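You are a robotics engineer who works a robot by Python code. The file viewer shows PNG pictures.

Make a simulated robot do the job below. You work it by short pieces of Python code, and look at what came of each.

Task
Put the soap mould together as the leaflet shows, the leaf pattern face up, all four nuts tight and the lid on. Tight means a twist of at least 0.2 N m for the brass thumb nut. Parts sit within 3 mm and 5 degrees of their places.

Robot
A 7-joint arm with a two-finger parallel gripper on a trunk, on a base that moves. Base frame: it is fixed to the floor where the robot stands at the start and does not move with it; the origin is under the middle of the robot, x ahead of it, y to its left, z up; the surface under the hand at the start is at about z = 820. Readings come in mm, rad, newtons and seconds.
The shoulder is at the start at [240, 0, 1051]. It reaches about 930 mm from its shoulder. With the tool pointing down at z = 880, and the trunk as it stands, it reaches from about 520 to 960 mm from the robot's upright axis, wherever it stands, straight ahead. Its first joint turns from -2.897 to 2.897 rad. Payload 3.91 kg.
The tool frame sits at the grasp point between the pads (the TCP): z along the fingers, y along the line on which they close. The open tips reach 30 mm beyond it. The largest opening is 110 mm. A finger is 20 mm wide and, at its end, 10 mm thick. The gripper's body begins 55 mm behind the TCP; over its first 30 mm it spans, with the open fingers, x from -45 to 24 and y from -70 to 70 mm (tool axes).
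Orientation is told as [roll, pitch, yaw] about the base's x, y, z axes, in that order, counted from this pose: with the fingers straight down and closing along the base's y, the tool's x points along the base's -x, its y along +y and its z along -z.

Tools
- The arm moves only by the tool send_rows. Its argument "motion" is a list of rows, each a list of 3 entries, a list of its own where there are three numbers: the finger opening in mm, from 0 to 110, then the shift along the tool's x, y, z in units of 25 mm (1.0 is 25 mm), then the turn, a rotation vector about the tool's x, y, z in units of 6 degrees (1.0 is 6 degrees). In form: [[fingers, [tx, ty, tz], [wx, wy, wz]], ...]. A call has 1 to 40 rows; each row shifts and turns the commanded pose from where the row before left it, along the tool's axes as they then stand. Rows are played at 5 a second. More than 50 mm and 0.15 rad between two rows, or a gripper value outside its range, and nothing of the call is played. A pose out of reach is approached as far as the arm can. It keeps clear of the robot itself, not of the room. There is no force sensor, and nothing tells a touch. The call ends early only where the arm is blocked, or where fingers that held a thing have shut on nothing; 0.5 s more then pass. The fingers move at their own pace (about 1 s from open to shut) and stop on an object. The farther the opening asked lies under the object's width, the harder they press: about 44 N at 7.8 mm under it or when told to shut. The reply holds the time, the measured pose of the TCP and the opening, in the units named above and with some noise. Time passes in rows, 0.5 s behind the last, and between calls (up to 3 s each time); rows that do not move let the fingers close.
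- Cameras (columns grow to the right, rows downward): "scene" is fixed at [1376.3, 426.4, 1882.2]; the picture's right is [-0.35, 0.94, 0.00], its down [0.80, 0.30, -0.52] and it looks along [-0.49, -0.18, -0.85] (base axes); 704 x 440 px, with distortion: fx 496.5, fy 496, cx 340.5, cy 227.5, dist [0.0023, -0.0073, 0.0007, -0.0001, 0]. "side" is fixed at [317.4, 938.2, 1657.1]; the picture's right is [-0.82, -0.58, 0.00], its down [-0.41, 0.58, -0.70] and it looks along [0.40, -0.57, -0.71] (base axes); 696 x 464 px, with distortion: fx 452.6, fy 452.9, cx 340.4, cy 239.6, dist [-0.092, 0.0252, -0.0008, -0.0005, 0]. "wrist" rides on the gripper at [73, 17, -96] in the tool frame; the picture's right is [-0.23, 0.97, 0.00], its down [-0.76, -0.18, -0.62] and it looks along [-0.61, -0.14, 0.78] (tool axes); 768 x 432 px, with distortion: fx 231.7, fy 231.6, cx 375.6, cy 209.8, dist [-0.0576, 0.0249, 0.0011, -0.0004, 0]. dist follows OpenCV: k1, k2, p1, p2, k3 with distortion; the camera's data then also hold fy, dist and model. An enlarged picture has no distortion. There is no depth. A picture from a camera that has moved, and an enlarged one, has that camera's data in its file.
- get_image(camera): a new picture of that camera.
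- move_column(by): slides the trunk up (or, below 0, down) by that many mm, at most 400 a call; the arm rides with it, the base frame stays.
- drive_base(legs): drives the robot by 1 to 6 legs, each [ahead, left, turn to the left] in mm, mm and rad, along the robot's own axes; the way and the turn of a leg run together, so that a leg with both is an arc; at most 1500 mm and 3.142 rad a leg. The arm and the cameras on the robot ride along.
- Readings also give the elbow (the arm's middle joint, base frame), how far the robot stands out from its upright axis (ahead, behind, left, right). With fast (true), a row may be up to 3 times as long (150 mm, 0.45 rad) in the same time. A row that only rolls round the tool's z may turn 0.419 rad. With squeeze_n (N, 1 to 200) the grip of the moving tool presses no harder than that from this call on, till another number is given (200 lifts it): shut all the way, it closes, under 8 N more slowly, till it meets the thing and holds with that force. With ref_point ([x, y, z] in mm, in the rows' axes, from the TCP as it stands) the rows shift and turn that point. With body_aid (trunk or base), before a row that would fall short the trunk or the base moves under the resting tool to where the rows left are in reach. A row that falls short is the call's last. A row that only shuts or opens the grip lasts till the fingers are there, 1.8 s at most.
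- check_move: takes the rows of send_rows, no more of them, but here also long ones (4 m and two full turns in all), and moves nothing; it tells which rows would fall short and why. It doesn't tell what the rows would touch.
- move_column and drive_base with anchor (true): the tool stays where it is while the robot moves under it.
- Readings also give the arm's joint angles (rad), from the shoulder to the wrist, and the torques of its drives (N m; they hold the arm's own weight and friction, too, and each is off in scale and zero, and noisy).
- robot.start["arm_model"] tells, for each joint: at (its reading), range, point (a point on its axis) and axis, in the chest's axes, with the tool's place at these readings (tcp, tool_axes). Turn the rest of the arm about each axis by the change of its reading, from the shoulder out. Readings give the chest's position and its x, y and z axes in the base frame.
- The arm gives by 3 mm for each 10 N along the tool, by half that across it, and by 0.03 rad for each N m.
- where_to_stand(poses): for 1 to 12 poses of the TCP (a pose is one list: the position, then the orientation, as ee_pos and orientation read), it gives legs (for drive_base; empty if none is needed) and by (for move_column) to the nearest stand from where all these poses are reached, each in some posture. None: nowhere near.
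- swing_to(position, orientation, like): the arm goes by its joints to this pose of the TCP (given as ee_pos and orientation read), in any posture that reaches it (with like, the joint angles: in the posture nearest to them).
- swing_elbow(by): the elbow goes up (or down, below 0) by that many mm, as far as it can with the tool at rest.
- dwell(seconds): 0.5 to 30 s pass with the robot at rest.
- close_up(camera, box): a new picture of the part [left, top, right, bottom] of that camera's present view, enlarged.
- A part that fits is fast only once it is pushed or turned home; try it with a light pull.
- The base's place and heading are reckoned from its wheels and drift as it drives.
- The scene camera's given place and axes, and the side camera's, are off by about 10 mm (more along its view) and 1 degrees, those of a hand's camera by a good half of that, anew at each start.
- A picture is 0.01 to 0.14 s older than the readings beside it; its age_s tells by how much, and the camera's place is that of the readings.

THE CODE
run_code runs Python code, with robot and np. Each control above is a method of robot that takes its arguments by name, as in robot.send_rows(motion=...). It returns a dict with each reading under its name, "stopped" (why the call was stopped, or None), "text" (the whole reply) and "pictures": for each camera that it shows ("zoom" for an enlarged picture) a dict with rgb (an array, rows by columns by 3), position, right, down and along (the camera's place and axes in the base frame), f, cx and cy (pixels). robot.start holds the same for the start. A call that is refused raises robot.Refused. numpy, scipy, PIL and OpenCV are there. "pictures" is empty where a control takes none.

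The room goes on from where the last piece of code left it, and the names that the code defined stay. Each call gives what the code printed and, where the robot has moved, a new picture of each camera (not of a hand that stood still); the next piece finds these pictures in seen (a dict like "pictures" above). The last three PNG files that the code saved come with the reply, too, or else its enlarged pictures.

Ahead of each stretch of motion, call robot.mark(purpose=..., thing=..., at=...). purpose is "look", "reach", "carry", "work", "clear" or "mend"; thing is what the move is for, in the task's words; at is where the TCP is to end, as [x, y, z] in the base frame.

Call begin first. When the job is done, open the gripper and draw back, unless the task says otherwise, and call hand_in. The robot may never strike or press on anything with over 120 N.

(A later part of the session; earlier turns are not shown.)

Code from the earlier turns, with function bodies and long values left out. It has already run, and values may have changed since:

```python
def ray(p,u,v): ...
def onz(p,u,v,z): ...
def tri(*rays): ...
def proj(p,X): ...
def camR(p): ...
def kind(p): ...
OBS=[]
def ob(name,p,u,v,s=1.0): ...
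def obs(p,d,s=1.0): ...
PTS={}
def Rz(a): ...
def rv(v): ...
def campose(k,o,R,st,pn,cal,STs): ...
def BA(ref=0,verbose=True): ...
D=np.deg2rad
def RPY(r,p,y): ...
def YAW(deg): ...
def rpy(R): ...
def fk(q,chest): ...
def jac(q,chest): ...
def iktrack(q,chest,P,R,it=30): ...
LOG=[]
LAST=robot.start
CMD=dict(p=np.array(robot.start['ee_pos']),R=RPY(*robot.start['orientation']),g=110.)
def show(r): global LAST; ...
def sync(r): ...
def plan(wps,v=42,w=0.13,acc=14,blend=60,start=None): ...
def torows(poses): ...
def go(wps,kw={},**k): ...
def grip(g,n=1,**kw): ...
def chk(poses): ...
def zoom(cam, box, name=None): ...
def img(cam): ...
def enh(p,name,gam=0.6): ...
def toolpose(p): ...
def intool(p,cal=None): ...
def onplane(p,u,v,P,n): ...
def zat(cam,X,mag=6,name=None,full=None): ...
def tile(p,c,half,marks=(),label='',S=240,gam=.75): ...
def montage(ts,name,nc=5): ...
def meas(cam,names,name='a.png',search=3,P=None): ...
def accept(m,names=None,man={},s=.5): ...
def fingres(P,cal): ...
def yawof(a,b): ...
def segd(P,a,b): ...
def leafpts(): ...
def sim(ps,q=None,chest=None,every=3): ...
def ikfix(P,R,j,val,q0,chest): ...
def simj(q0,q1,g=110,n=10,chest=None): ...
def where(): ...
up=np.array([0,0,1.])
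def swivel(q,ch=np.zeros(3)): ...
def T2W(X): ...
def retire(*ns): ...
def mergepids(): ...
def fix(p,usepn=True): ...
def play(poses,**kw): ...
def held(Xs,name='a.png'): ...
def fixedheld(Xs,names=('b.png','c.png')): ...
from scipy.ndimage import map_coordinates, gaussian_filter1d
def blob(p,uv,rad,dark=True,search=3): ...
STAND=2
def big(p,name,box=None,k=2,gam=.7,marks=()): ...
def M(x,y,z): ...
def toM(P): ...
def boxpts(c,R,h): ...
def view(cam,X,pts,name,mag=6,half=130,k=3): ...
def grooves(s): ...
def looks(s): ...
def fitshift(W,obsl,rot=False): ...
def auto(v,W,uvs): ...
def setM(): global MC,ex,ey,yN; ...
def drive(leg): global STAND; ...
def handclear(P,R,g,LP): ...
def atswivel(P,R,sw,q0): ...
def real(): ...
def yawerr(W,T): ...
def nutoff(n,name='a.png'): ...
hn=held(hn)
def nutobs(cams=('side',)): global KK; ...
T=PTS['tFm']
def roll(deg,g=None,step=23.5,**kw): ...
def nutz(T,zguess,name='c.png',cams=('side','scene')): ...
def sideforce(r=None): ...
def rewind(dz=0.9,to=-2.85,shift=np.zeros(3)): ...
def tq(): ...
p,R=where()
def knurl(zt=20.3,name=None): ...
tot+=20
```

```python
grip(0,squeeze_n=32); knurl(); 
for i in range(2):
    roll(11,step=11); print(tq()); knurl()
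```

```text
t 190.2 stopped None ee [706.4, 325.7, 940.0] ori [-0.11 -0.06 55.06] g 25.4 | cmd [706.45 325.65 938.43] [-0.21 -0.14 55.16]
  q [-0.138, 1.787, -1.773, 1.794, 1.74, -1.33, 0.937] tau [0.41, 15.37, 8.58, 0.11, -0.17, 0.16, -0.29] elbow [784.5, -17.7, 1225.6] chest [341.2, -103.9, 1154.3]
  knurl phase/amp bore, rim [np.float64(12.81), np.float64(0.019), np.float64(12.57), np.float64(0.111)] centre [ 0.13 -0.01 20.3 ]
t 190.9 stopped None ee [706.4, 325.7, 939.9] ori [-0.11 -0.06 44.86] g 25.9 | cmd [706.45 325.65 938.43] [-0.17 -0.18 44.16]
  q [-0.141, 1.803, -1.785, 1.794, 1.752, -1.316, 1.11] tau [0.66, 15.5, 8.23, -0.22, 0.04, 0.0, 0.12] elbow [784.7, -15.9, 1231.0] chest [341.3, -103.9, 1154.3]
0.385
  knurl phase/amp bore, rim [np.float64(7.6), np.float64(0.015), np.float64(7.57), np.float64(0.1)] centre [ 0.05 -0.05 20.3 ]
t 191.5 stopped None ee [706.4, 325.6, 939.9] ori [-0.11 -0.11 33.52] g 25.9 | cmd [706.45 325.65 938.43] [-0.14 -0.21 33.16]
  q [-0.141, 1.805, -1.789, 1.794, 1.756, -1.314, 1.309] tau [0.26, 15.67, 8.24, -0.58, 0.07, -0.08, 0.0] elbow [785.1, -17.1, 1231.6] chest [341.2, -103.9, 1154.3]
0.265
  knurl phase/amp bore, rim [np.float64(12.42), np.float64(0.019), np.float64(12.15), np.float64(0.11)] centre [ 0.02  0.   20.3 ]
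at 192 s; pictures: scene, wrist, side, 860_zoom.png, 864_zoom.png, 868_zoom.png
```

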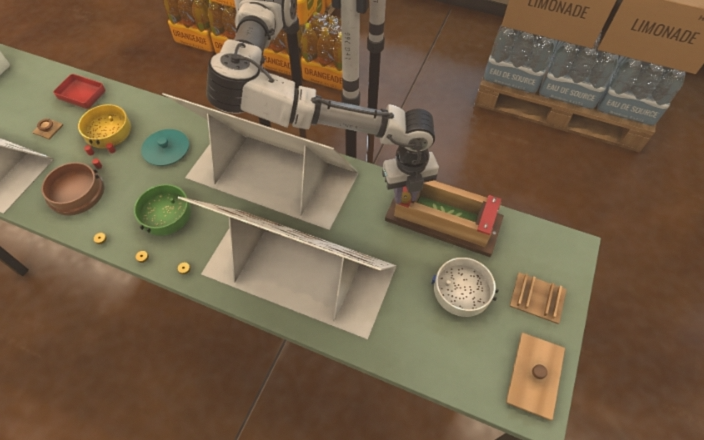

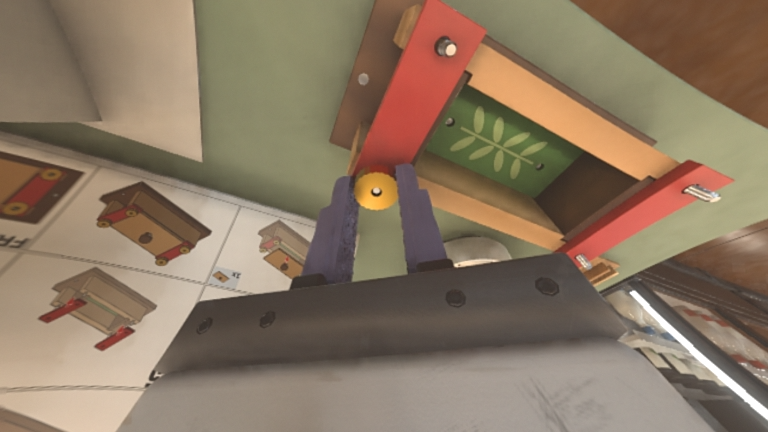

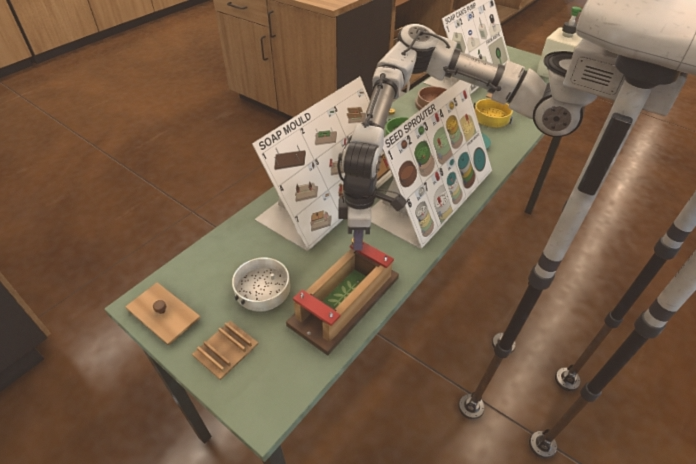

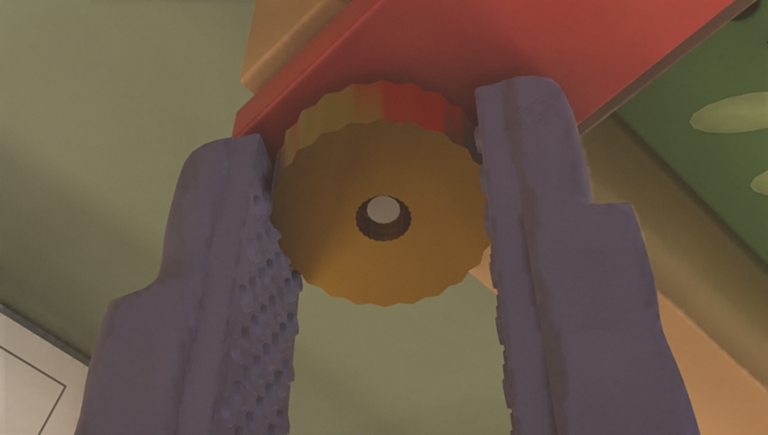

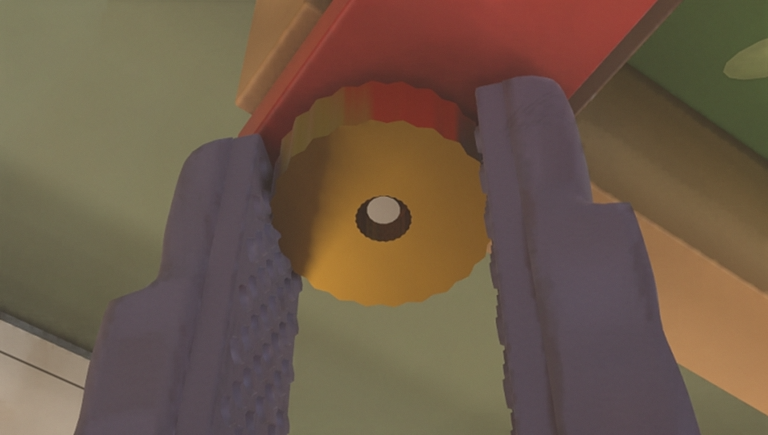

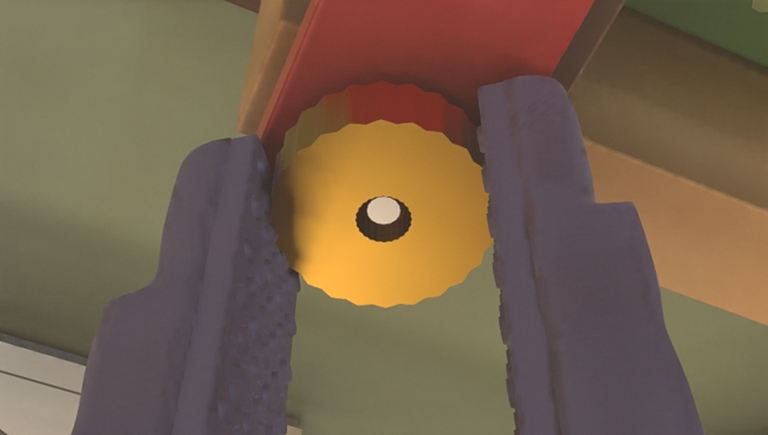

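```python
ch=np.array(LAST['chest position']); q=np.array([.6,1.7,-1.7,1.5,1.7,-1.4,-2.]); LP=leafpts()
def armclear(qq):
    P,R,pts,ax=fk(qq,ch); f=pts[5]-pts[4]; f/=np.linalg.norm(f); u=ax[2]
    def cyl(c,a,r,h):
        L=LP-c; z=L@a; rr=np.linalg.norm(L-np.outer(z,a),axis=1); return np.hypot(np.maximum(np.abs(z)-h,0),np.maximum(rr-r,0)).min()
    return dict(upper=segd(LP,pts[1],pts[1]+u*330)-45,elbow=cyl(pts[3],ax[3],48,55),forebox=segd(LP,pts[3],pts[5]-f*215)-50,tube=segd(LP,pts[4],pts[5])-32,wbox=segd(LP,pts[5]-f*70,pts[5]-f*30)-42,drum=cyl(pts[5],ax[5],38,42),flange=cyl(P-R[:,2]*145,R[:,2],40,40))
for n in ('n1','n2','n3'):
  for z in (930,877,852):
    for sw in (90,75,62):
        P=np.r_[PTS[n][:2],z]; qq=atswivel(P,YAW(150),sw,q); print(n,z,round(swivel(qq)),qq[6].round(2),{k:int(v) for k,v in armclear(qq).items()},handclear(P,YAW(150),44,LP)[:4])
```

```text
n1 930 90 -1.89 {'upper': 74, 'elbow': 35, 'forebox': 42, 'tube': 48, 'wbox': 43, 'drum': 23, 'flange': 21} [ 33.  52.  89. 118.]
n1 930 74 -1.91 {'upper': 107, 'elbow': 71, 'forebox': 80, 'tube': 48, 'wbox': 46, 'drum': 23, 'flange': 21} [ 33.  52.  89. 118.]
n1 930 62 -1.94 {'upper': 134, 'elbow': 102, 'forebox': 109, 'tube': 48, 'wbox': 47, 'drum': 23, 'flange': 21} [ 33.  52.  89. 118.]
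n1 877 91 -1.9 {'upper': 60, 'elbow': 30, 'forebox': 20, 'tube': 29, 'wbox': 24, 'drum': 19, 'flange': 28} [ 57.  76. 114. 137.]
n1 877 76 -1.9 {'upper': 84, 'elbow': 46, 'forebox': 51, 'tube': 29, 'wbox': 24, 'drum': 19, 'flange': 28} [ 57.  76. 114. 137.]
n1 877 61 -1.93 {'upper': 114, 'elbow': 78, 'forebox': 85, 'tube': 29, 'wbox': 23, 'drum': 19, 'flange': 28} [ 57.  76. 114. 137.]
n1 852 90 -1.9 {'upper': 56, 'elbow': 28, 'forebox': 15, 'tube': 34, 'wbox': 28, 'drum': 19, 'flange': 39} [ 69.  88. 125. 149.]
n1 852 75 -1.9 {'upper': 76, 'elbow': 39, 'forebox': 42, 'tube': 34, 'wbox': 26, 'drum': 19, 'flange': 39} [ 69.  88. 125. 149.]
n1 852 63 -1.92 {'upper': 99, 'elbow': 61, 'forebox': 68, 'tube': 33, 'wbox': 24, 'drum': 19, 'flange': 39} [ 69.  88. 125. 149.]
n2 930 89 -2.12 {'upper': 112, 'elbow': 80, 'forebox': 71, 'tube': 103, 'wbox': 135, 'drum': 118, 'flange': 121} [120. 118. 156. 206.]
n2 930 74 -2.14 {'upper': 133, 'elbow': 102, 'forebox': 95, 'tube': 123, 'wbox': 136, 'drum': 118, 'flange': 121} [120. 118. 156. 206.]
n2 930 63 -2.17 {'upper': 149, 'elbow': 121, 'forebox': 114, 'tube': 137, 'wbox': 136, 'drum': 119, 'flange': 121} [120. 118. 156. 206.]
n2 877 91 -2.13 {'upper': 101, 'elbow': 72, 'forebox': 55, 'tube': 88, 'wbox': 127, 'drum': 116, 'flange': 123} [132. 136. 175. 218.]
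n2 877 76 -2.13 {'upper': 115, 'elbow': 87, 'forebox': 71, 'tube': 102, 'wbox': 127, 'drum': 117, 'flange': 123} [132. 136. 175. 218.]
n2 877 61 -2.17 {'upper': 132, 'elbow': 103, 'forebox': 91, 'tube': 119, 'wbox': 126, 'drum': 117, 'flange': 123} [132. 136. 175. 218.]
n2 852 90 -2.13 {'upper': 96, 'elbow': 69, 'forebox': 51, 'tube': 86, 'wbox': 128, 'drum': 117, 'flange': 128} [139. 146. 185. 226.]
n2 852 75 -2.13 {'upper': 108, 'elbow': 82, 'forebox': 63, 'tube': 96, 'wbox': 127, 'drum': 117, 'flange': 128} [139. 146. 185. 226.]
n2 852 63 -2.16 {'upper': 119, 'elbow': 91, 'forebox': 77, 'tube': 107, 'wbox': 126, 'drum': 117, 'flange': 128} [139. 146. 185. 226.]
n3 930 89 -2.4 {'upper': 144, 'elbow': 119, 'forebox': 111, 'tube': 141, 'wbox': 206, 'drum': 239, 'flange': 241} [240. 228. 262. 318.]
n3 930 75 -2.41 {'upper': 157, 'elbow': 136, 'forebox': 126, 'tube': 154, 'wbox': 209, 'drum': 239, 'flange': 241} [240. 228. 262. 318.]
n3 930 62 -2.45 {'upper': 168, 'elbow': 151, 'forebox': 138, 'tube': 165, 'wbox': 212, 'drum': 240, 'flange': 241} [240. 228. 262. 318.]
n3 877 90 -2.41 {'upper': 133, 'elbow': 110, 'forebox': 99, 'tube': 130, 'wbox': 200, 'drum': 239, 'flange': 242} [246. 238. 273. 326.]
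n3 877 76 -2.41 {'upper': 144, 'elbow': 125, 'forebox': 108, 'tube': 137, 'wbox': 202, 'drum': 239, 'flange': 242} [246. 238. 273. 326.]
n3 877 62 -2.44 {'upper': 151, 'elbow': 134, 'forebox': 116, 'tube': 145, 'wbox': 203, 'drum': 239, 'flange': 242} [246. 238. 273. 326.]
n3 852 89 -2.41 {'upper': 129, 'elbow': 106, 'forebox': 95, 'tube': 127, 'wbox': 201, 'drum': 239, 'flange': 245} [250. 243. 279. 331.]
n3 852 75 -2.42 {'upper': 138, 'elbow': 120, 'forebox': 101, 'tube': 132, 'wbox': 202, 'drum': 239, 'flange': 245} [250. 243. 279. 331.]
n3 852 61 -2.45 {'upper': 143, 'elbow': 126, 'forebox': 107, 'tube': 137, 'wbox': 203, 'drum': 239, 'flange': 245} [250. 243. 279. 331.]
at 192 s; pictures: none, as the robot has not moved
```

```python
def tonut(n,yaw,zh=885):
    N=PTS[n]; c=CMD['p'].copy(); y0=np.rad2deg(rpy(CMD['R'])[2])
    robot.mark(purpose="clear",thing="brass thumb nut",at=[float(c[0]),float(c[1]),990.])
    grip(38)
    robot.mark(purpose="reach",thing="brass thumb nut",at=[float(N[0]),float(N[1]),853.])
    side=min(N[1],-165)
    w=[((c[0]+8,min(c[1]-5,400),1150),YAW(y0+(yaw-y0)*.25),44),((N[0]-10,side,1165),YAW(y0+(yaw-y0)*.85),44),((N[0],min(N[1],-140),960),YAW(yaw),44),((N[0],N[1],zh),None,44)]; bl=[60,60,40]
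    if c[1]>400: w=[((c[0],c[1]-2,1000),None,42)]+w; bl=[25]+bl
    ps=plan(w,v=46,w=.14,blend=bl); hc=min(handclear(P,R,g,LP)[:4].min() for P,R,g in ps); t_=chk(ps); print('hand clear',hc,len(ps),t_)
    assert hc>20 and 'every row' in t_
    play(ps); where(); print(swivel(LAST['joint angles']),{k:int(v) for k,v in armclear(LAST['joint angles']).items()})
tonut('n1',150)
d=nutoff('n1'); nutz(PTS['tFm'],919.4,'b.png');
```

```text
t 192.3 stopped None ee [706.4, 325.7, 939.9] ori [-0.06 -0.11 32.95] g 37.6 | cmd [706.45 325.65 938.43] [-0.14 -0.21 33.16]
  q [-0.141, 1.805, -1.789, 1.794, 1.756, -1.312, 1.318] tau [0.32, 15.73, 8.2, -0.2, -0.12, -0.15, -0.23] elbow [785.1, -17.1, 1231.6] chest [341.2, -103.9, 1154.3]
hand clear 31.0 26 every row is in reach
t 198.0 stopped None ee [1016.2, -119.1, 884.8] ori [  0.11  -0.17 149.71] g 44.0 | cmd [1014.31 -118.41  885.  ] [  0.   0. 150.]
  q [0.775, 1.473, -1.621, 1.477, 1.48, -1.515, -1.901] tau [-0.23, 18.02, 8.89, 1.8, -0.04, -0.23, -0.26] elbow [722.9, -330.2, 1115.4] chest [340.3, -103.4, 1152.9]
  cam-tool [1016.29 -117.54  886.2 ] [  0.08  -0.12 149.76]  minus cmd [1.98 0.86 1.2 ] [-0.01  0.14 -0.24]
91.65952911446263 {'upper': 61, 'elbow': 30, 'forebox': 23, 'tube': 35, 'wbox': 30, 'drum': 24, 'flange': 29}
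  nut minus axis [-1.03  0.12]
  nut top [('side', np.float64(919.2)), ('scene', np.float64(919.45))]
at 198 s; pictures: scene, wrist, side, a.png, b.png
```

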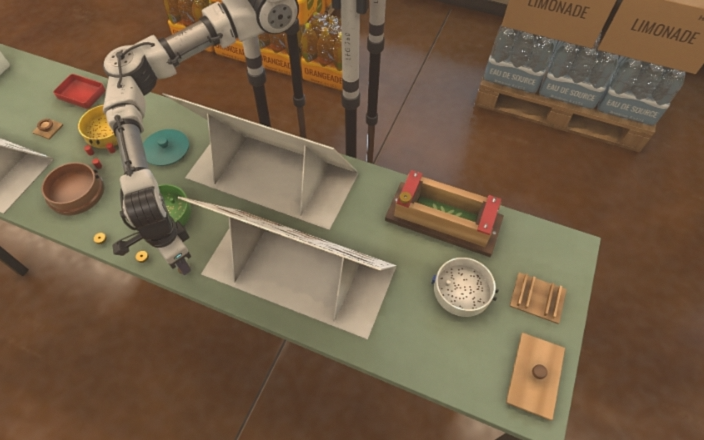

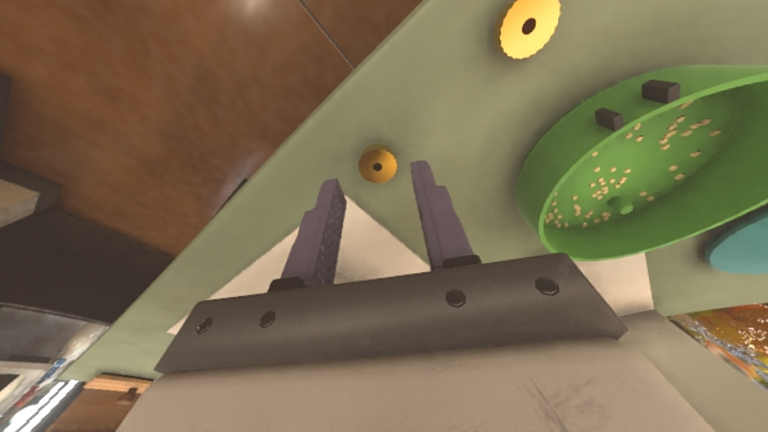

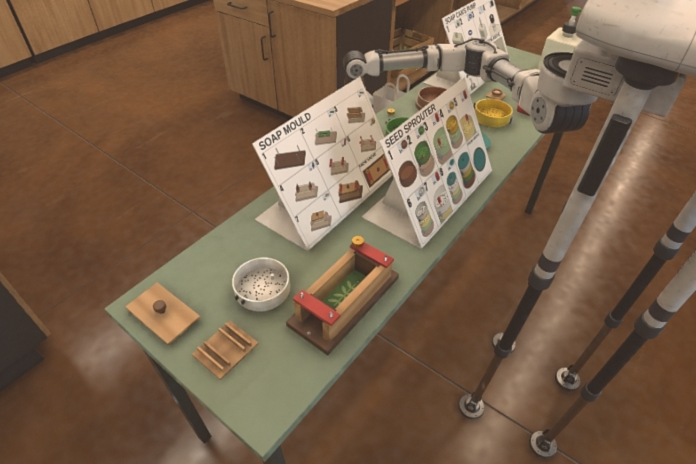

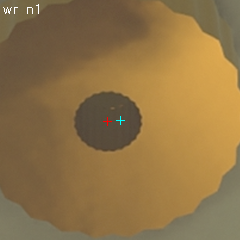

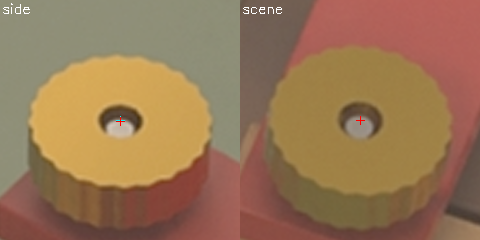

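```python
def picknut(n,d):
    global hn
    z=(toolpose(img('wrist'))[0][2]+LAST['ee_pos'][2])/2
    go([(CMD['p']+d*.85-up*(z-852.8),None,44)],v=16,acc=10); where(); nutoff(n)
    grip(0,squeeze_n=32); p,R=where(); assert 24<LAST['gripper_width']<29
    hn=held([(0,0,(p[2]+LAST['ee_pos'][2])/2-833.6)])
def carrynut(rod,yaw):
    global T
    T=PTS[rod].copy(); c=CMD['p'].copy(); y0=np.rad2deg(rpy(CMD['R'])[2])%360
    robot.mark(purpose="carry",thing="brass thumb nut",at=[float(T[0]),float(T[1]),943.])
    w=[((c[0]+3,min(c[1],-145),960),None,0),((c[0]-10,min(c[1],-165),1165),YAW(y0+(yaw-y0)*.2),0),((T[0]+8,min(T[1]-5,400),1150),YAW(y0+(yaw-y0)*.8),0),((T[0]-.5,T[1],990),YAW(yaw),0)]; bl=[40,60,60]
    ps=plan(w,v=44,w=.14,acc=11,blend=bl); hc=min(handclear(P,R,28,LP)[:4].min() for P,R,g in ps); t_=chk(ps); print('hand clear',hc,len(ps),t_)
    assert hc>20 and 'every row' in t_
    play(ps); where(); print(swivel(LAST['joint angles']),{k:int(v) for k,v in armclear(LAST['joint angles']).items()})
show(robot.swing_elbow(by=45))
picknut('n1',d); carrynut('tNm',273)
hn=held(hn); mw=meas('wrist',['tNm','pm'],'b.png')
```

```text
t 198.8 stopped None ee [1016.4, -118.9, 885.1] ori [  0.17  -0.23 150.23] g 44.0 | cmd [1014.31 -118.41  885.  ] [  0.   0. 150.]
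  q [0.759, 1.59, -1.758, 1.475, 1.611, -1.391, -1.908] tau [0.81, 17.2, 8.67, 1.1, -0.09, -0.27, -0.3] elbow [727.4, -323.1, 1155.7] chest [341.5, -103.2, 1155.3]
t 200.0 stopped None ee [1014.7, -118.6, 853.6] ori [  0.06  -0.23 150.23] g 44.0 | cmd [1013.43 -118.31  852.99] [  0.   0. 150.]
  q [0.756, 1.548, -1.796, 1.464, 1.574, -1.347, -1.906] tau [0.63, 17.52, 8.17, 1.6, -0.19, -0.09, -0.24] elbow [728.5, -325.0, 1141.5] chest [341.5, -102.8, 1156.0]
  cam-tool [1014.87 -118.09  853.54] [  0.11  -0.08 150.15]  minus cmd [1.43 0.22 0.55] [-0.05  0.13  0.15]
  nut minus axis [ 1.3  -0.29]
t 201.2 stopped None ee [1014.6, -118.8, 853.8] ori [  0.17  -0.23 150.23] g 25.5 | cmd [1013.43 -118.31  852.99] [  0.   0. 150.]
  q [0.756, 1.548, -1.798, 1.464, 1.574, -1.347, -1.906] tau [0.3, 17.77, 8.2, 1.23, -0.13, -0.16, -0.26] elbow [728.5, -325.0, 1141.5] chest [341.5, -102.8, 1156.0]
  cam-tool [1014.76 -118.21  853.73] [  0.13  -0.08 150.15]  minus cmd [1.33 0.09 0.74] [-0.07  0.13  0.15]
h0 [ 1.11  0.15 20.16]
hand clear 36.0 28 every row is in reach
t 207.3 stopped None ee [627.4, 329.0, 993.0] ori [ -0.17  -0.06 -86.8 ] g 25.4 | cmd [627.3  329.91 990.  ] [  0.   0. -87.]
  q [-0.195, 1.709, -1.56, 1.909, 1.709, -1.534, -2.658] tau [0.58, 14.96, 8.82, 0.11, -0.04, -0.26, -0.23] elbow [783.6, 3.1, 1205.7] chest [341.2, -104.3, 1156.0]
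  cam-tool [625.7  330.72 991.83] [ -0.35   0.04 -86.86]  minus cmd [-1.6   0.81  1.83] [0.02 0.35 0.14]
83.87903723233428 {'upper': 66, 'elbow': 57, 'forebox': 67, 'tube': 85, 'wbox': 131, 'drum': 189, 'flange': 155}
h0 [ 1.16  0.18 20.16]
at 207 s; pictures: scene, wrist, side, a.png, b.png
```

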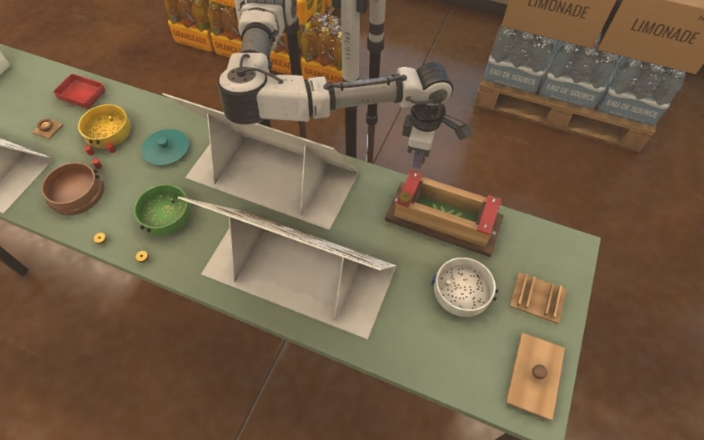

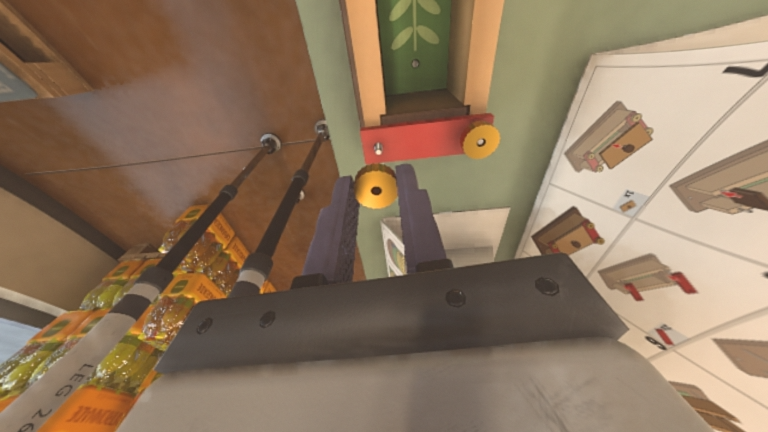

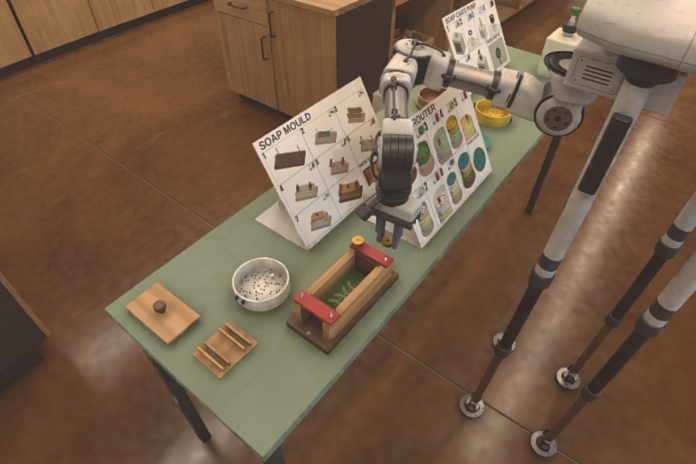

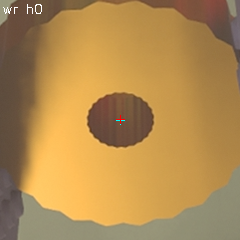

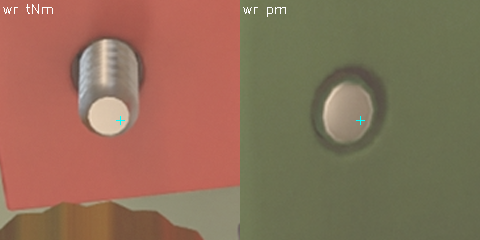

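```python
accept(mw,[],dict(tNm=(109,116),pm=(348.5,112.5)))
def addnut(n,rod):
    PTS[n]=np.r_[PTS[rod][:2],919.3]
    for c in ('side','scene'):
        m=meas(c,[n],'c.png',search=1)
        if m[n]['uv'] is not None and np.linalg.norm(m[n]['uv']-m[n]['c'])<m[n]['half']*.06: accept(m); print('added',n,c)
def wl(ns):
    m=meas('wrist',ns,'a.png',search=1.3); accept(m,[n for n in m if m[n]['uv'] is not None and np.linalg.norm(m[n]['uv']-m[n]['c'])<m[n]['half']*.25])
addnut('nFm','tFm'); wl(['nFm'])
def nuterr(rod,n):
    global T
    BA(ref=STAND,verbose=False); setM(); p,R=real(); T=PTS[rod].copy(); a=p+R@hn[0]
    ok=sum(o['n']==n for o in OBS)>1; print('  tri',PTS[n] if ok else None,'hand',a,'rod',T)
    nb=((PTS[n]+a)/2 if ok else a)+R[:,2]*14; d=T-nb; print('  to tip',d); return d,R
n=nutobs(); d,R=nuterr('tNm',n)
tilt=np.cross(R[:,2],-up)
go([(CMD['p']+d+up*3.5,Rz(D(6))@rv(tilt*.7)@CMD['R'],0)],v=18,acc=9); where(); print(swivel(LAST['joint angles']),{k:int(v) for k,v in armclear(LAST['joint angles']).items()})
wl(['nFm']); mw=meas('wrist',['pm'],'b.png'); n=nutobs(); d,R=nuterr('tNm',n)
```

```text
added nFm side
added nFm scene
  real [626.44 330.2  991.85] [ -0.3    0.   -86.87]
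  tri [626.37 330.92 971.06] hand [626.45 331.37 971.69] rod [627.63 329.99 917.38]
  to tip [  1.29  -1.15 -39.99]
t 208.5 stopped None ee [628.7, 327.7, 956.1] ori [ -0.06   0.   -80.9 ] g 25.4 | cmd [628.59 328.76 953.51] [  0.21  -0.   -81.  ]
  q [-0.194, 1.651, -1.616, 1.923, 1.63, -1.501, -2.752] tau [0.63, 14.64, 8.71, 1.08, -0.19, -0.13, -0.22] elbow [785.1, 2.9, 1183.9] chest [341.2, -104.3, 1156.1]
  cam-tool [627.89 327.56 955.  ] [  0.07   0.04 -80.91]  minus cmd [-0.7  -1.2   1.49] [0.02 0.14 0.09]
84.75237160248057 {'upper': 48, 'elbow': 36, 'forebox': 37, 'tube': 55, 'wbox': 109, 'drum': 173, 'flange': 142}
  real [627.37 327.97 954.52] [  0.05   0.07 -80.91]
  tri [627.37 329.1  934.26] hand [627.38 329.18 934.36] rod [627.72 329.92 917.46]
  to tip [ 0.34  0.76 -2.86]
at 209 s; pictures: scene, wrist, side, a.png, b.png, c.png
```

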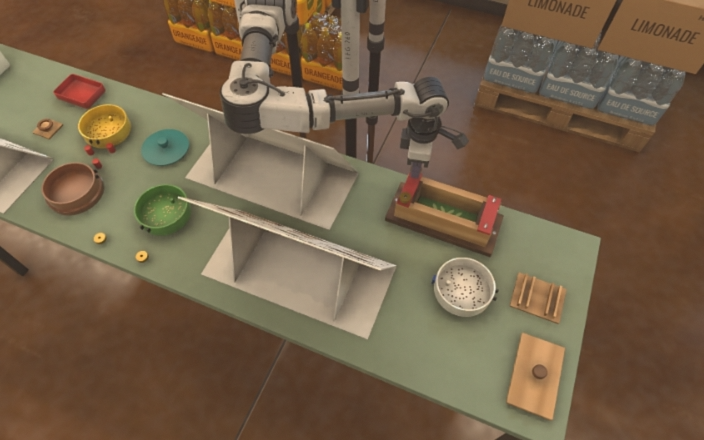

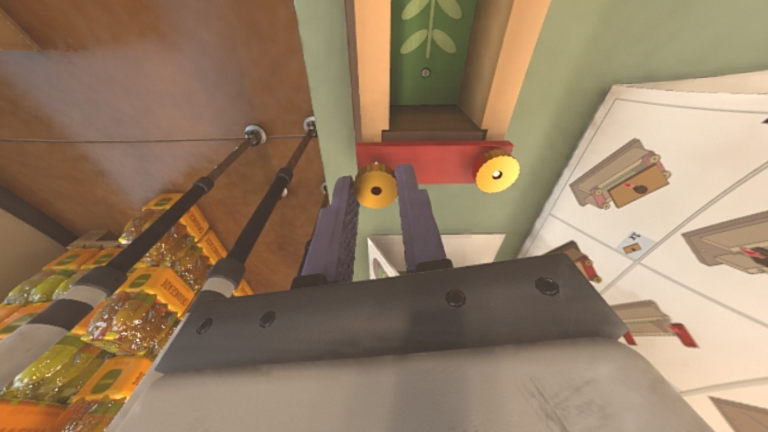

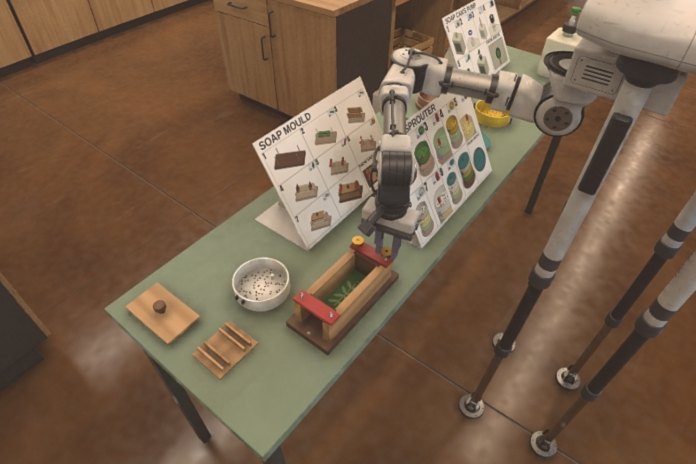

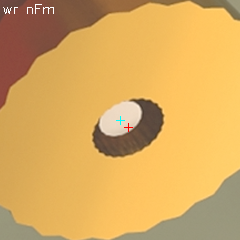

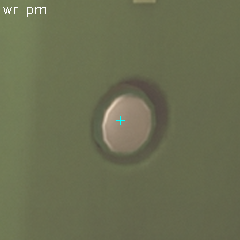

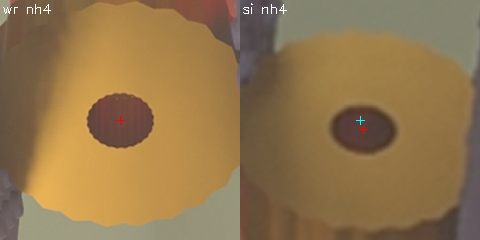

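```python
def seat(d):
    gap=-d[2]; dd=np.r_[d[:2],0]*.85; p0=CMD['p'].copy(); R=CMD['R']
    play([(p0+dd-up*z,R,0) for z in (0.5,gap-.3,gap+2,gap+5,gap+7.5,gap+9.5)]); p,R=where(); o=nutz(T,923.4); sideforce(); held(hn)
    return o
def rollabout(deg,ref,step=23.5):
    n=int(np.ceil(abs(deg)/step)); ref=np.array(ref,float)
    try: r=robot.send_rows(motion=[[0.,[0,0,0],[0,0,deg/n/6]]]*n,ref_point=ref.tolist())
    except robot.Refused as e: print('refused',e); return roll(deg)
    R1=CMD['R']@Rz(D(deg)); CMD['p']=CMD['p']+CMD['R']@ref-R1@ref; CMD['R']=R1; show(r)
    if r['stopped']: sync(r); raise RuntimeError(r['stopped'])
o=seat(d)
assert o and o[0][1]<924.2
robot.mark(purpose="work",thing="brass thumb nut",at=[float(T[0]),float(T[1]),939.])
rollabout(320,[hn[0][0],hn[0][1],0]); nutz(T,922.5); F=sideforce(); print({k:int(v) for k,v in armclear(LAST['joint angles']).items()})
```

```text
t 210.0 stopped None ee [628.8, 327.7, 943.4] ori [ -0.06  -0.11 -80.9 ] g 25.4 | cmd [628.87 329.41 941.15] [  0.21  -0.   -81.  ]
  q [-0.199, 1.634, -1.632, 1.916, 1.611, -1.494, -2.754] tau [0.82, 13.23, 7.12, 0.0, -0.73, -0.03, -0.32] elbow [788.9, 5.8, 1175.6] chest [340.8, -104.6, 1156.2]
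  cam-tool [626.92 329.35 943.76] [  0.06  -0.08 -80.89]  minus cmd [-1.95 -0.05  2.6 ] [-0.1   0.13  0.11]
  nut top [('side', np.float64(923.51))]
  hand pushes [1.87 1.81]
h0 [ 1.29  0.16 20.16]
t 213.3 stopped None ee [629.9, 328.0, 944.4] ori [  0.     0.   -41.14] g 25.4 | cmd [629.63 329.68 941.16] [  0.16  -0.14 -41.  ]
  q [-0.218, 1.799, -1.756, 1.916, 1.73, -1.323, 2.819] tau [0.51, 14.17, 6.84, -0.1, -0.21, -0.24, -0.28] elbow [777.3, 10.3, 1232.7] chest [342.2, -104.3, 1157.0]
  nut top [('side', np.float64(923.08)), ('scene', np.float64(922.96))]
  hand pushes [ 0.4  -0.13]
{'upper': 92, 'elbow': 77, 'forebox': 63, 'tube': 77, 'wbox': 111, 'drum': 169, 'flange': 139}
at 213 s; pictures: scene, wrist, side, a.png, c.png
```

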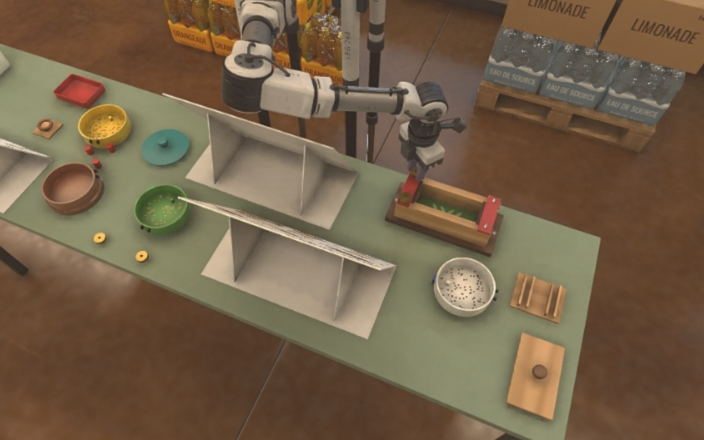

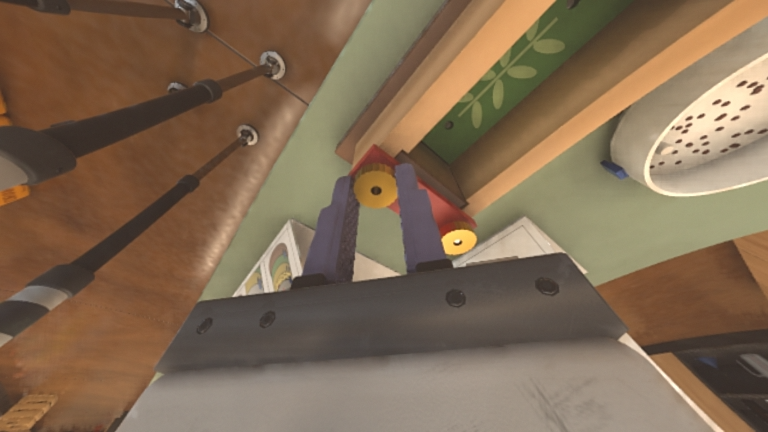

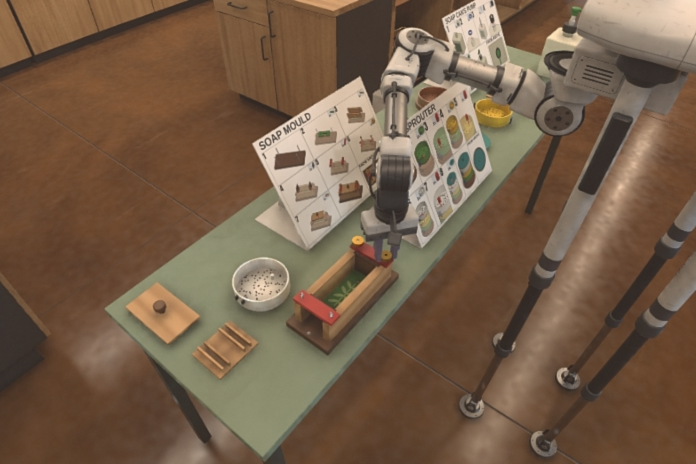

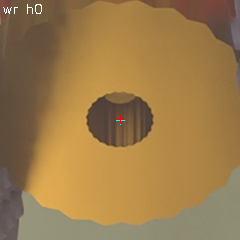

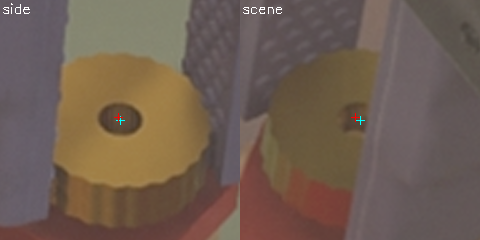

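```python
def stroke(deg=None,dz=.9,shift=np.zeros(3),zg=921):
    rewind(dz,to=-2.81,shift=shift); c=min(armclear(LAST['joint angles']).values()); print('  arm clear',int(c)); assert c>15
    grip(0); roll(deg or min(326,np.rad2deg(2.87-LAST['joint angles'][6]))); o=nutz(T,zg); F=sideforce(); print('  torque',round(tq(),2)); return o,F
_show=show
def show(r):
    global LAST
    LAST=r; LOG.append((dict(CMD),{k:v for k,v in r.items() if k!='pictures'}))
    if r['stopped'] or VERB: _show(r)
    return r
VERB=False
o,F=stroke(shift=CMD['R']@[1.25,.17,0],dz=1.2,zg=922.2)
o,F=stroke(shift=-F*.08,zg=921.3)
o,F=stroke(shift=-F*.08,zg=920.4); _show(LAST);
```

```text
arm clear 28
  nut top [('side', np.float64(921.94))]
  hand pushes [3.14 1.27]
  torque 0.05
  arm clear 29
  nut top [('side', np.float64(920.97))]
  hand pushes [2.15 1.14]
  torque 0.02
  arm clear 29
  nut top [('side', np.float64(919.92))]
  hand pushes [-0.01 -0.26]
  torque -0.08
t 239.7 stopped None ee [629.7, 330.1, 938.7] ori [  0.06  -0.06 -43.43] g 25.5 | cmd [628.37 330.44 938.15] [  0.16  -0.13 -43.18]
  q [-0.227, 1.796, -1.765, 1.915, 1.723, -1.319, 2.866] tau [0.68, 16.17, 10.57, -0.01, -0.1, -0.2, -0.34] elbow [776.3, 12.4, 1227.6] chest [342.4, -102.9, 1156.7]
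at 240 s; pictures: scene, wrist, side, c.png
```

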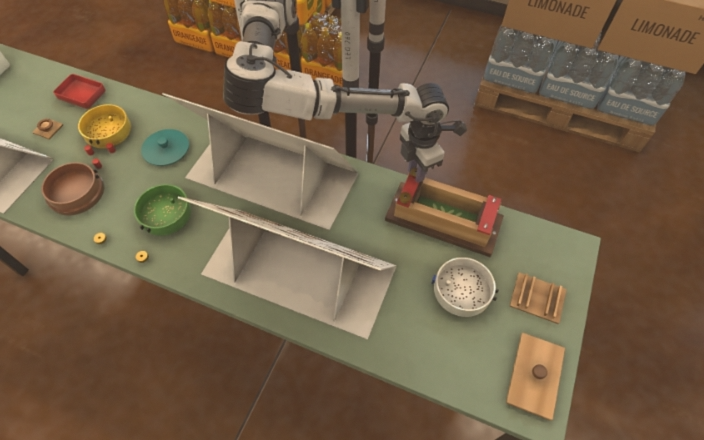

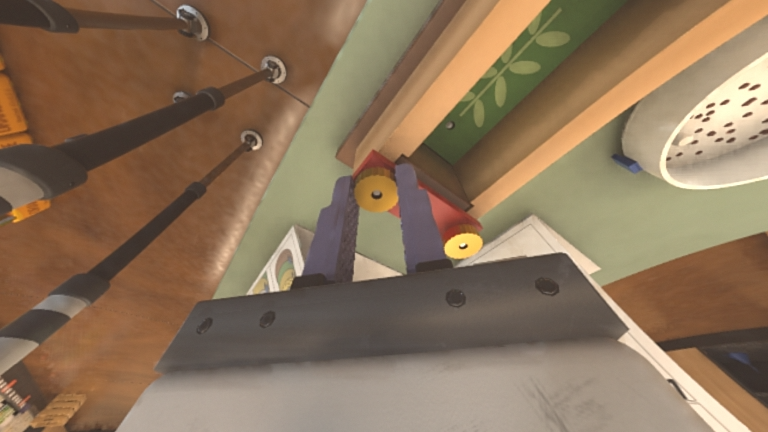

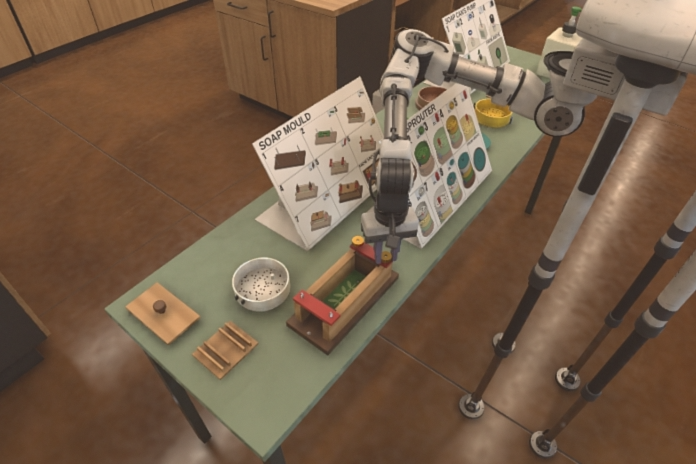

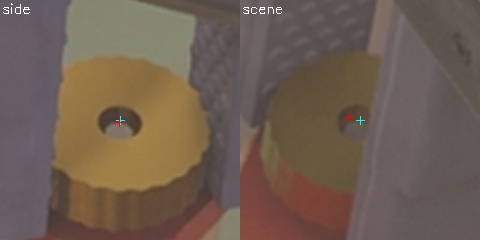

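```python
def kn():
    import io,contextlib
    b=io.StringIO()
    with contextlib.redirect_stdout(b): knurl(zt=(toolpose(img('wrist'))[0][2]+LAST['ee_pos'][2])/2-919.4,name='a.png')
    import re; v=[float(x) for x in re.findall(r'float64\(([-\d.e]+)\)',b.getvalue())]; return v[2],v[3]
def finish(first):
    ph=kn(); tot=0; a=first
    while True:
        a=min(a,np.rad2deg(2.9-LAST['joint angles'][6]))
        if a<5: print('end of range'); return False
        roll(a,step=23.5 if a>60 else 19); tot+=a; p2=kn(); sl=(ph[0]-p2[0]+1.5)%15-1.5; print('turned',round(tot),'torque',round(tq(),2),'slip mod 15',round(sl,1),p2); ph=p2
        if tq()>.17 or abs(sl)>2: return True
        a=37
rewind(.3,to=-2.81); grip(0); ok=finish(165); nutz(T,919.3); sideforce(); _show(LAST);
```

```text
turned 165 torque 0.25 slip mod 15 0.6 (10.99, 0.114)
  nut top [('side', np.float64(919.48))]
  hand pushes [-0.79  1.91]
t 247.6 stopped None ee [629.5, 328.9, 938.0] ori [  0.06   0.17 116.94] g 25.2 | cmd [628.37 330.44 937.85] [ -0.2    0.07 116.92]
  q [-0.208, 1.689, -1.682, 1.915, 1.648, -1.429, 0.073] tau [-0.48, 14.27, 9.01, -0.26, -0.22, 0.3, -0.02] elbow [781.4, 10.0, 1192.9] chest [340.4, -103.9, 1154.4]
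at 248 s; pictures: scene, wrist, side, a.png, c.png
```

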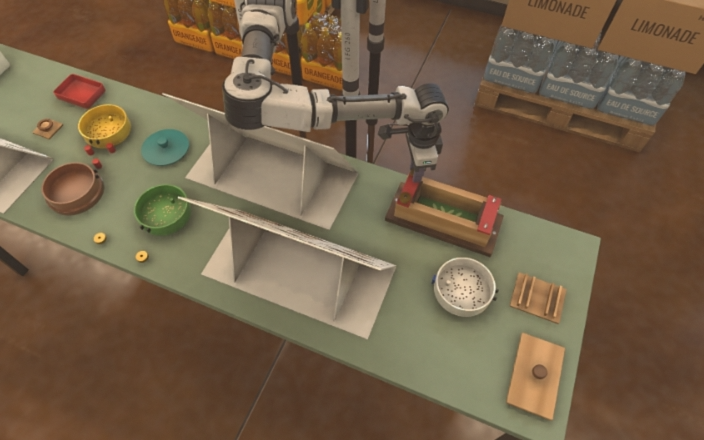

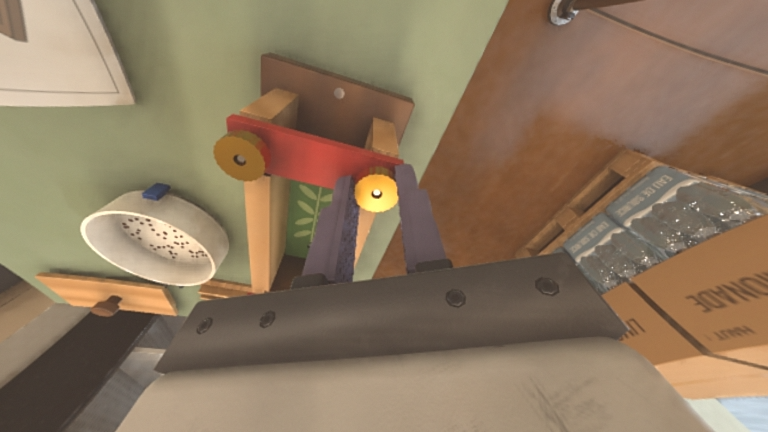

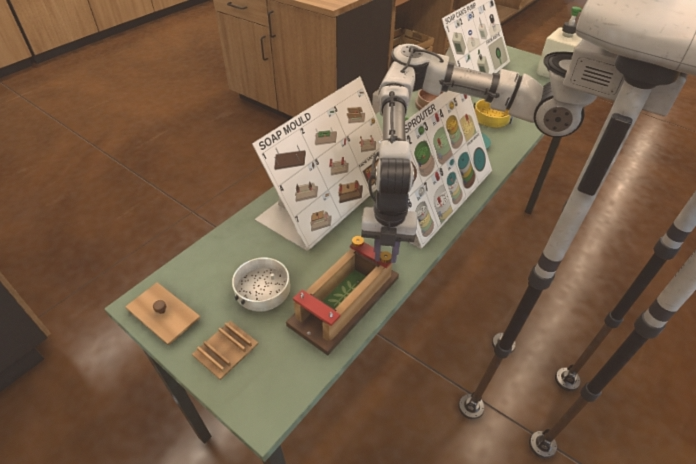

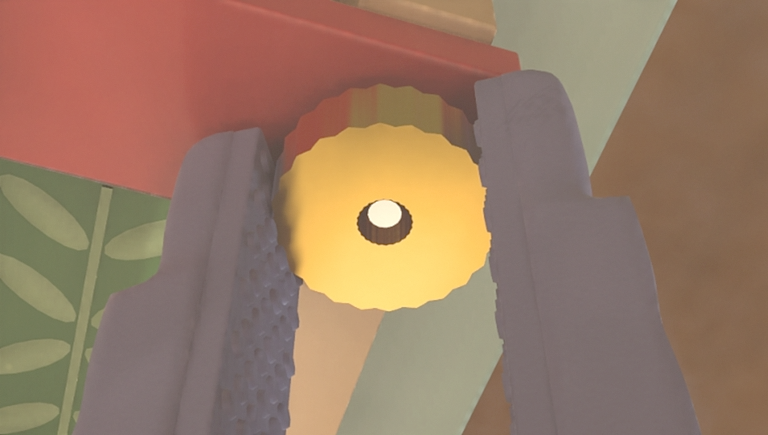

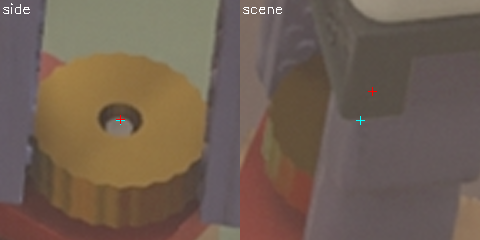

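```python
def nip(a=11):
    ph=kn(); roll(a,step=11); p2=kn(); sl=(ph[0]-p2[0]+1.5)%15-1.5; print('nip',a,'torque',round(tq(),2),'slip',round(sl,1)); return tq(),sl
t,sl=nip()
if t<.35 and sl<8: nip()
```

```text
nip 11 torque 0.35 slip 2.2
at 248 s; pictures: scene, wrist, side, a.png
```

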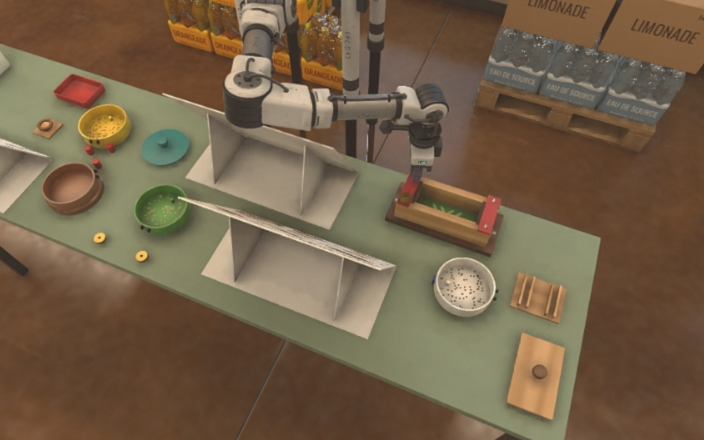

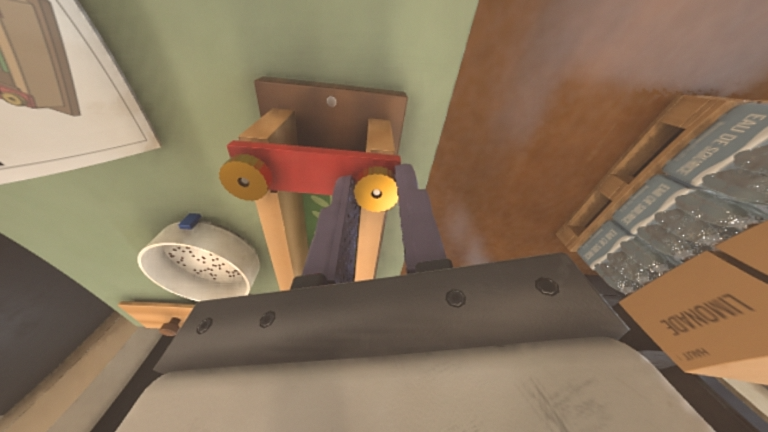

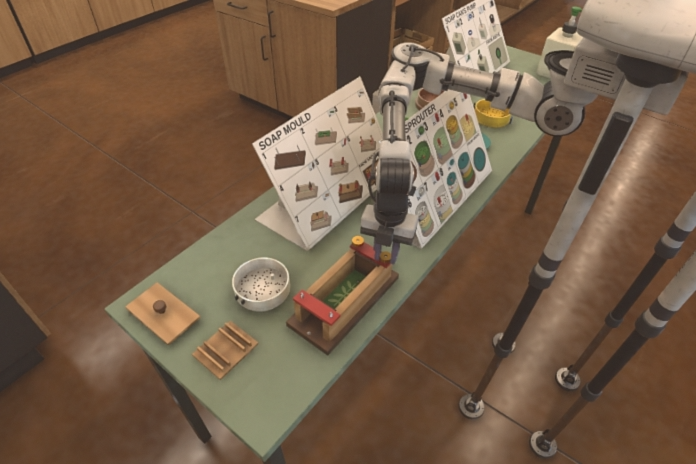

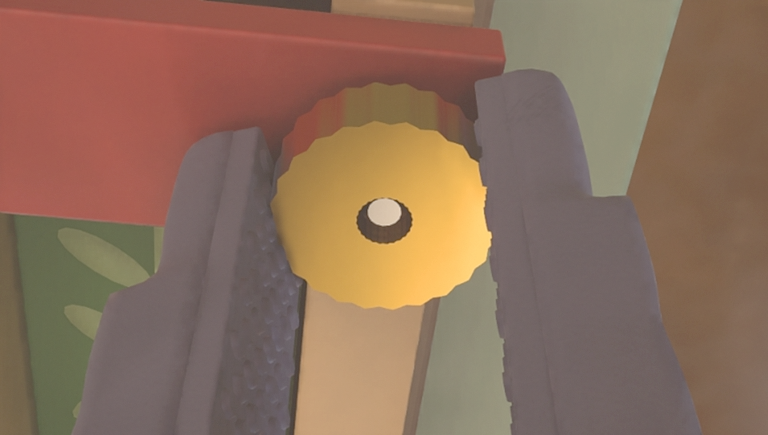

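```python
VERB=True
for rod,yw in (('tFp',245),('tNp',255)):
    for sw in (90,80):
        P=np.r_[PTS[rod][:2],939]; qq=atswivel(P,YAW(yw),sw,[-.5,1.7,-1.7,1.1,1.7,-1.4,-2.7]); print(rod,round(swivel(qq)),qq,{k:int(v) for k,v in armclear(qq).items()})
tonut('n2',160,zh=880); d=nutoff('n2'); addnut('nNm','tNm'); nutz(PTS['tNm'],919.4,'b.png');
```

```text
tFp 91 [-0.71  1.55 -1.56  0.88  1.55 -1.57 -2.68] {'upper': 41, 'elbow': 17, 'forebox': 35, 'tube': 93, 'wbox': 242, 'drum': 261, 'flange': 239}
tFp 81 [-0.72  1.62 -1.72  0.88  1.71 -1.49 -2.68] {'upper': 61, 'elbow': 34, 'forebox': 51, 'tube': 103, 'wbox': 245, 'drum': 261, 'flange': 239}
tNp 91 [-0.74  1.55 -1.56  1.06  1.54 -1.57 -2.66] {'upper': 44, 'elbow': 22, 'forebox': 42, 'tube': 111, 'wbox': 267, 'drum': 321, 'flange': 296}
tNp 81 [-0.74  1.64 -1.72  1.06  1.7  -1.48 -2.66] {'upper': 68, 'elbow': 42, 'forebox': 62, 'tube': 123, 'wbox': 268, 'drum': 321, 'flange': 296}
t 248.9 stopped None ee [629.8, 329.2, 938.1] ori [  0.11  -0.23 105.94] g 38.4 | cmd [628.37 330.44 937.85] [ -0.21   0.03 105.92]
  q [-0.204, 1.689, -1.688, 1.916, 1.644, -1.417, 0.267] tau [0.69, 14.2, 8.48, 0.93, -0.1, -0.14, -0.22] elbow [784.6, 8.9, 1194.5] chest [340.5, -103.7, 1156.5]
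hand clear 37.0 28 every row is in reach
t 254.9 stopped None ee [1019.8, -228.9, 878.9] ori [ -0.17  -0.34 159.86] g 42.6 | cmd [1020.18 -228.45  880.  ] [  0.   0. 160.]
  q [0.923, 1.452, -1.609, 1.393, 1.466, -1.515, -2.311] tau [0.27, 18.01, 8.37, 2.26, -0.23, -0.09, -0.27] elbow [686.6, -367.1, 1109.5] chest [340.5, -103.0, 1152.4]
  cam-tool [1019.93 -228.7   877.72] [ -0.09  -0.25 159.86]  minus cmd [-0.25 -0.25 -2.28] [ 0.17  0.21 -0.14]
92.70829918642792 {'upper': 101, 'elbow': 71, 'forebox': 55, 'tube': 89, 'wbox': 133, 'drum': 122, 'flange': 128}
  nut minus axis [ 1.78 -0.17]
added nNm side
added nNm scene
  nut top [('side', np.float64(919.48)), ('scene', np.float64(919.44))]
at 255 s; pictures: scene, wrist, side, a.png, c.png, b.png
```

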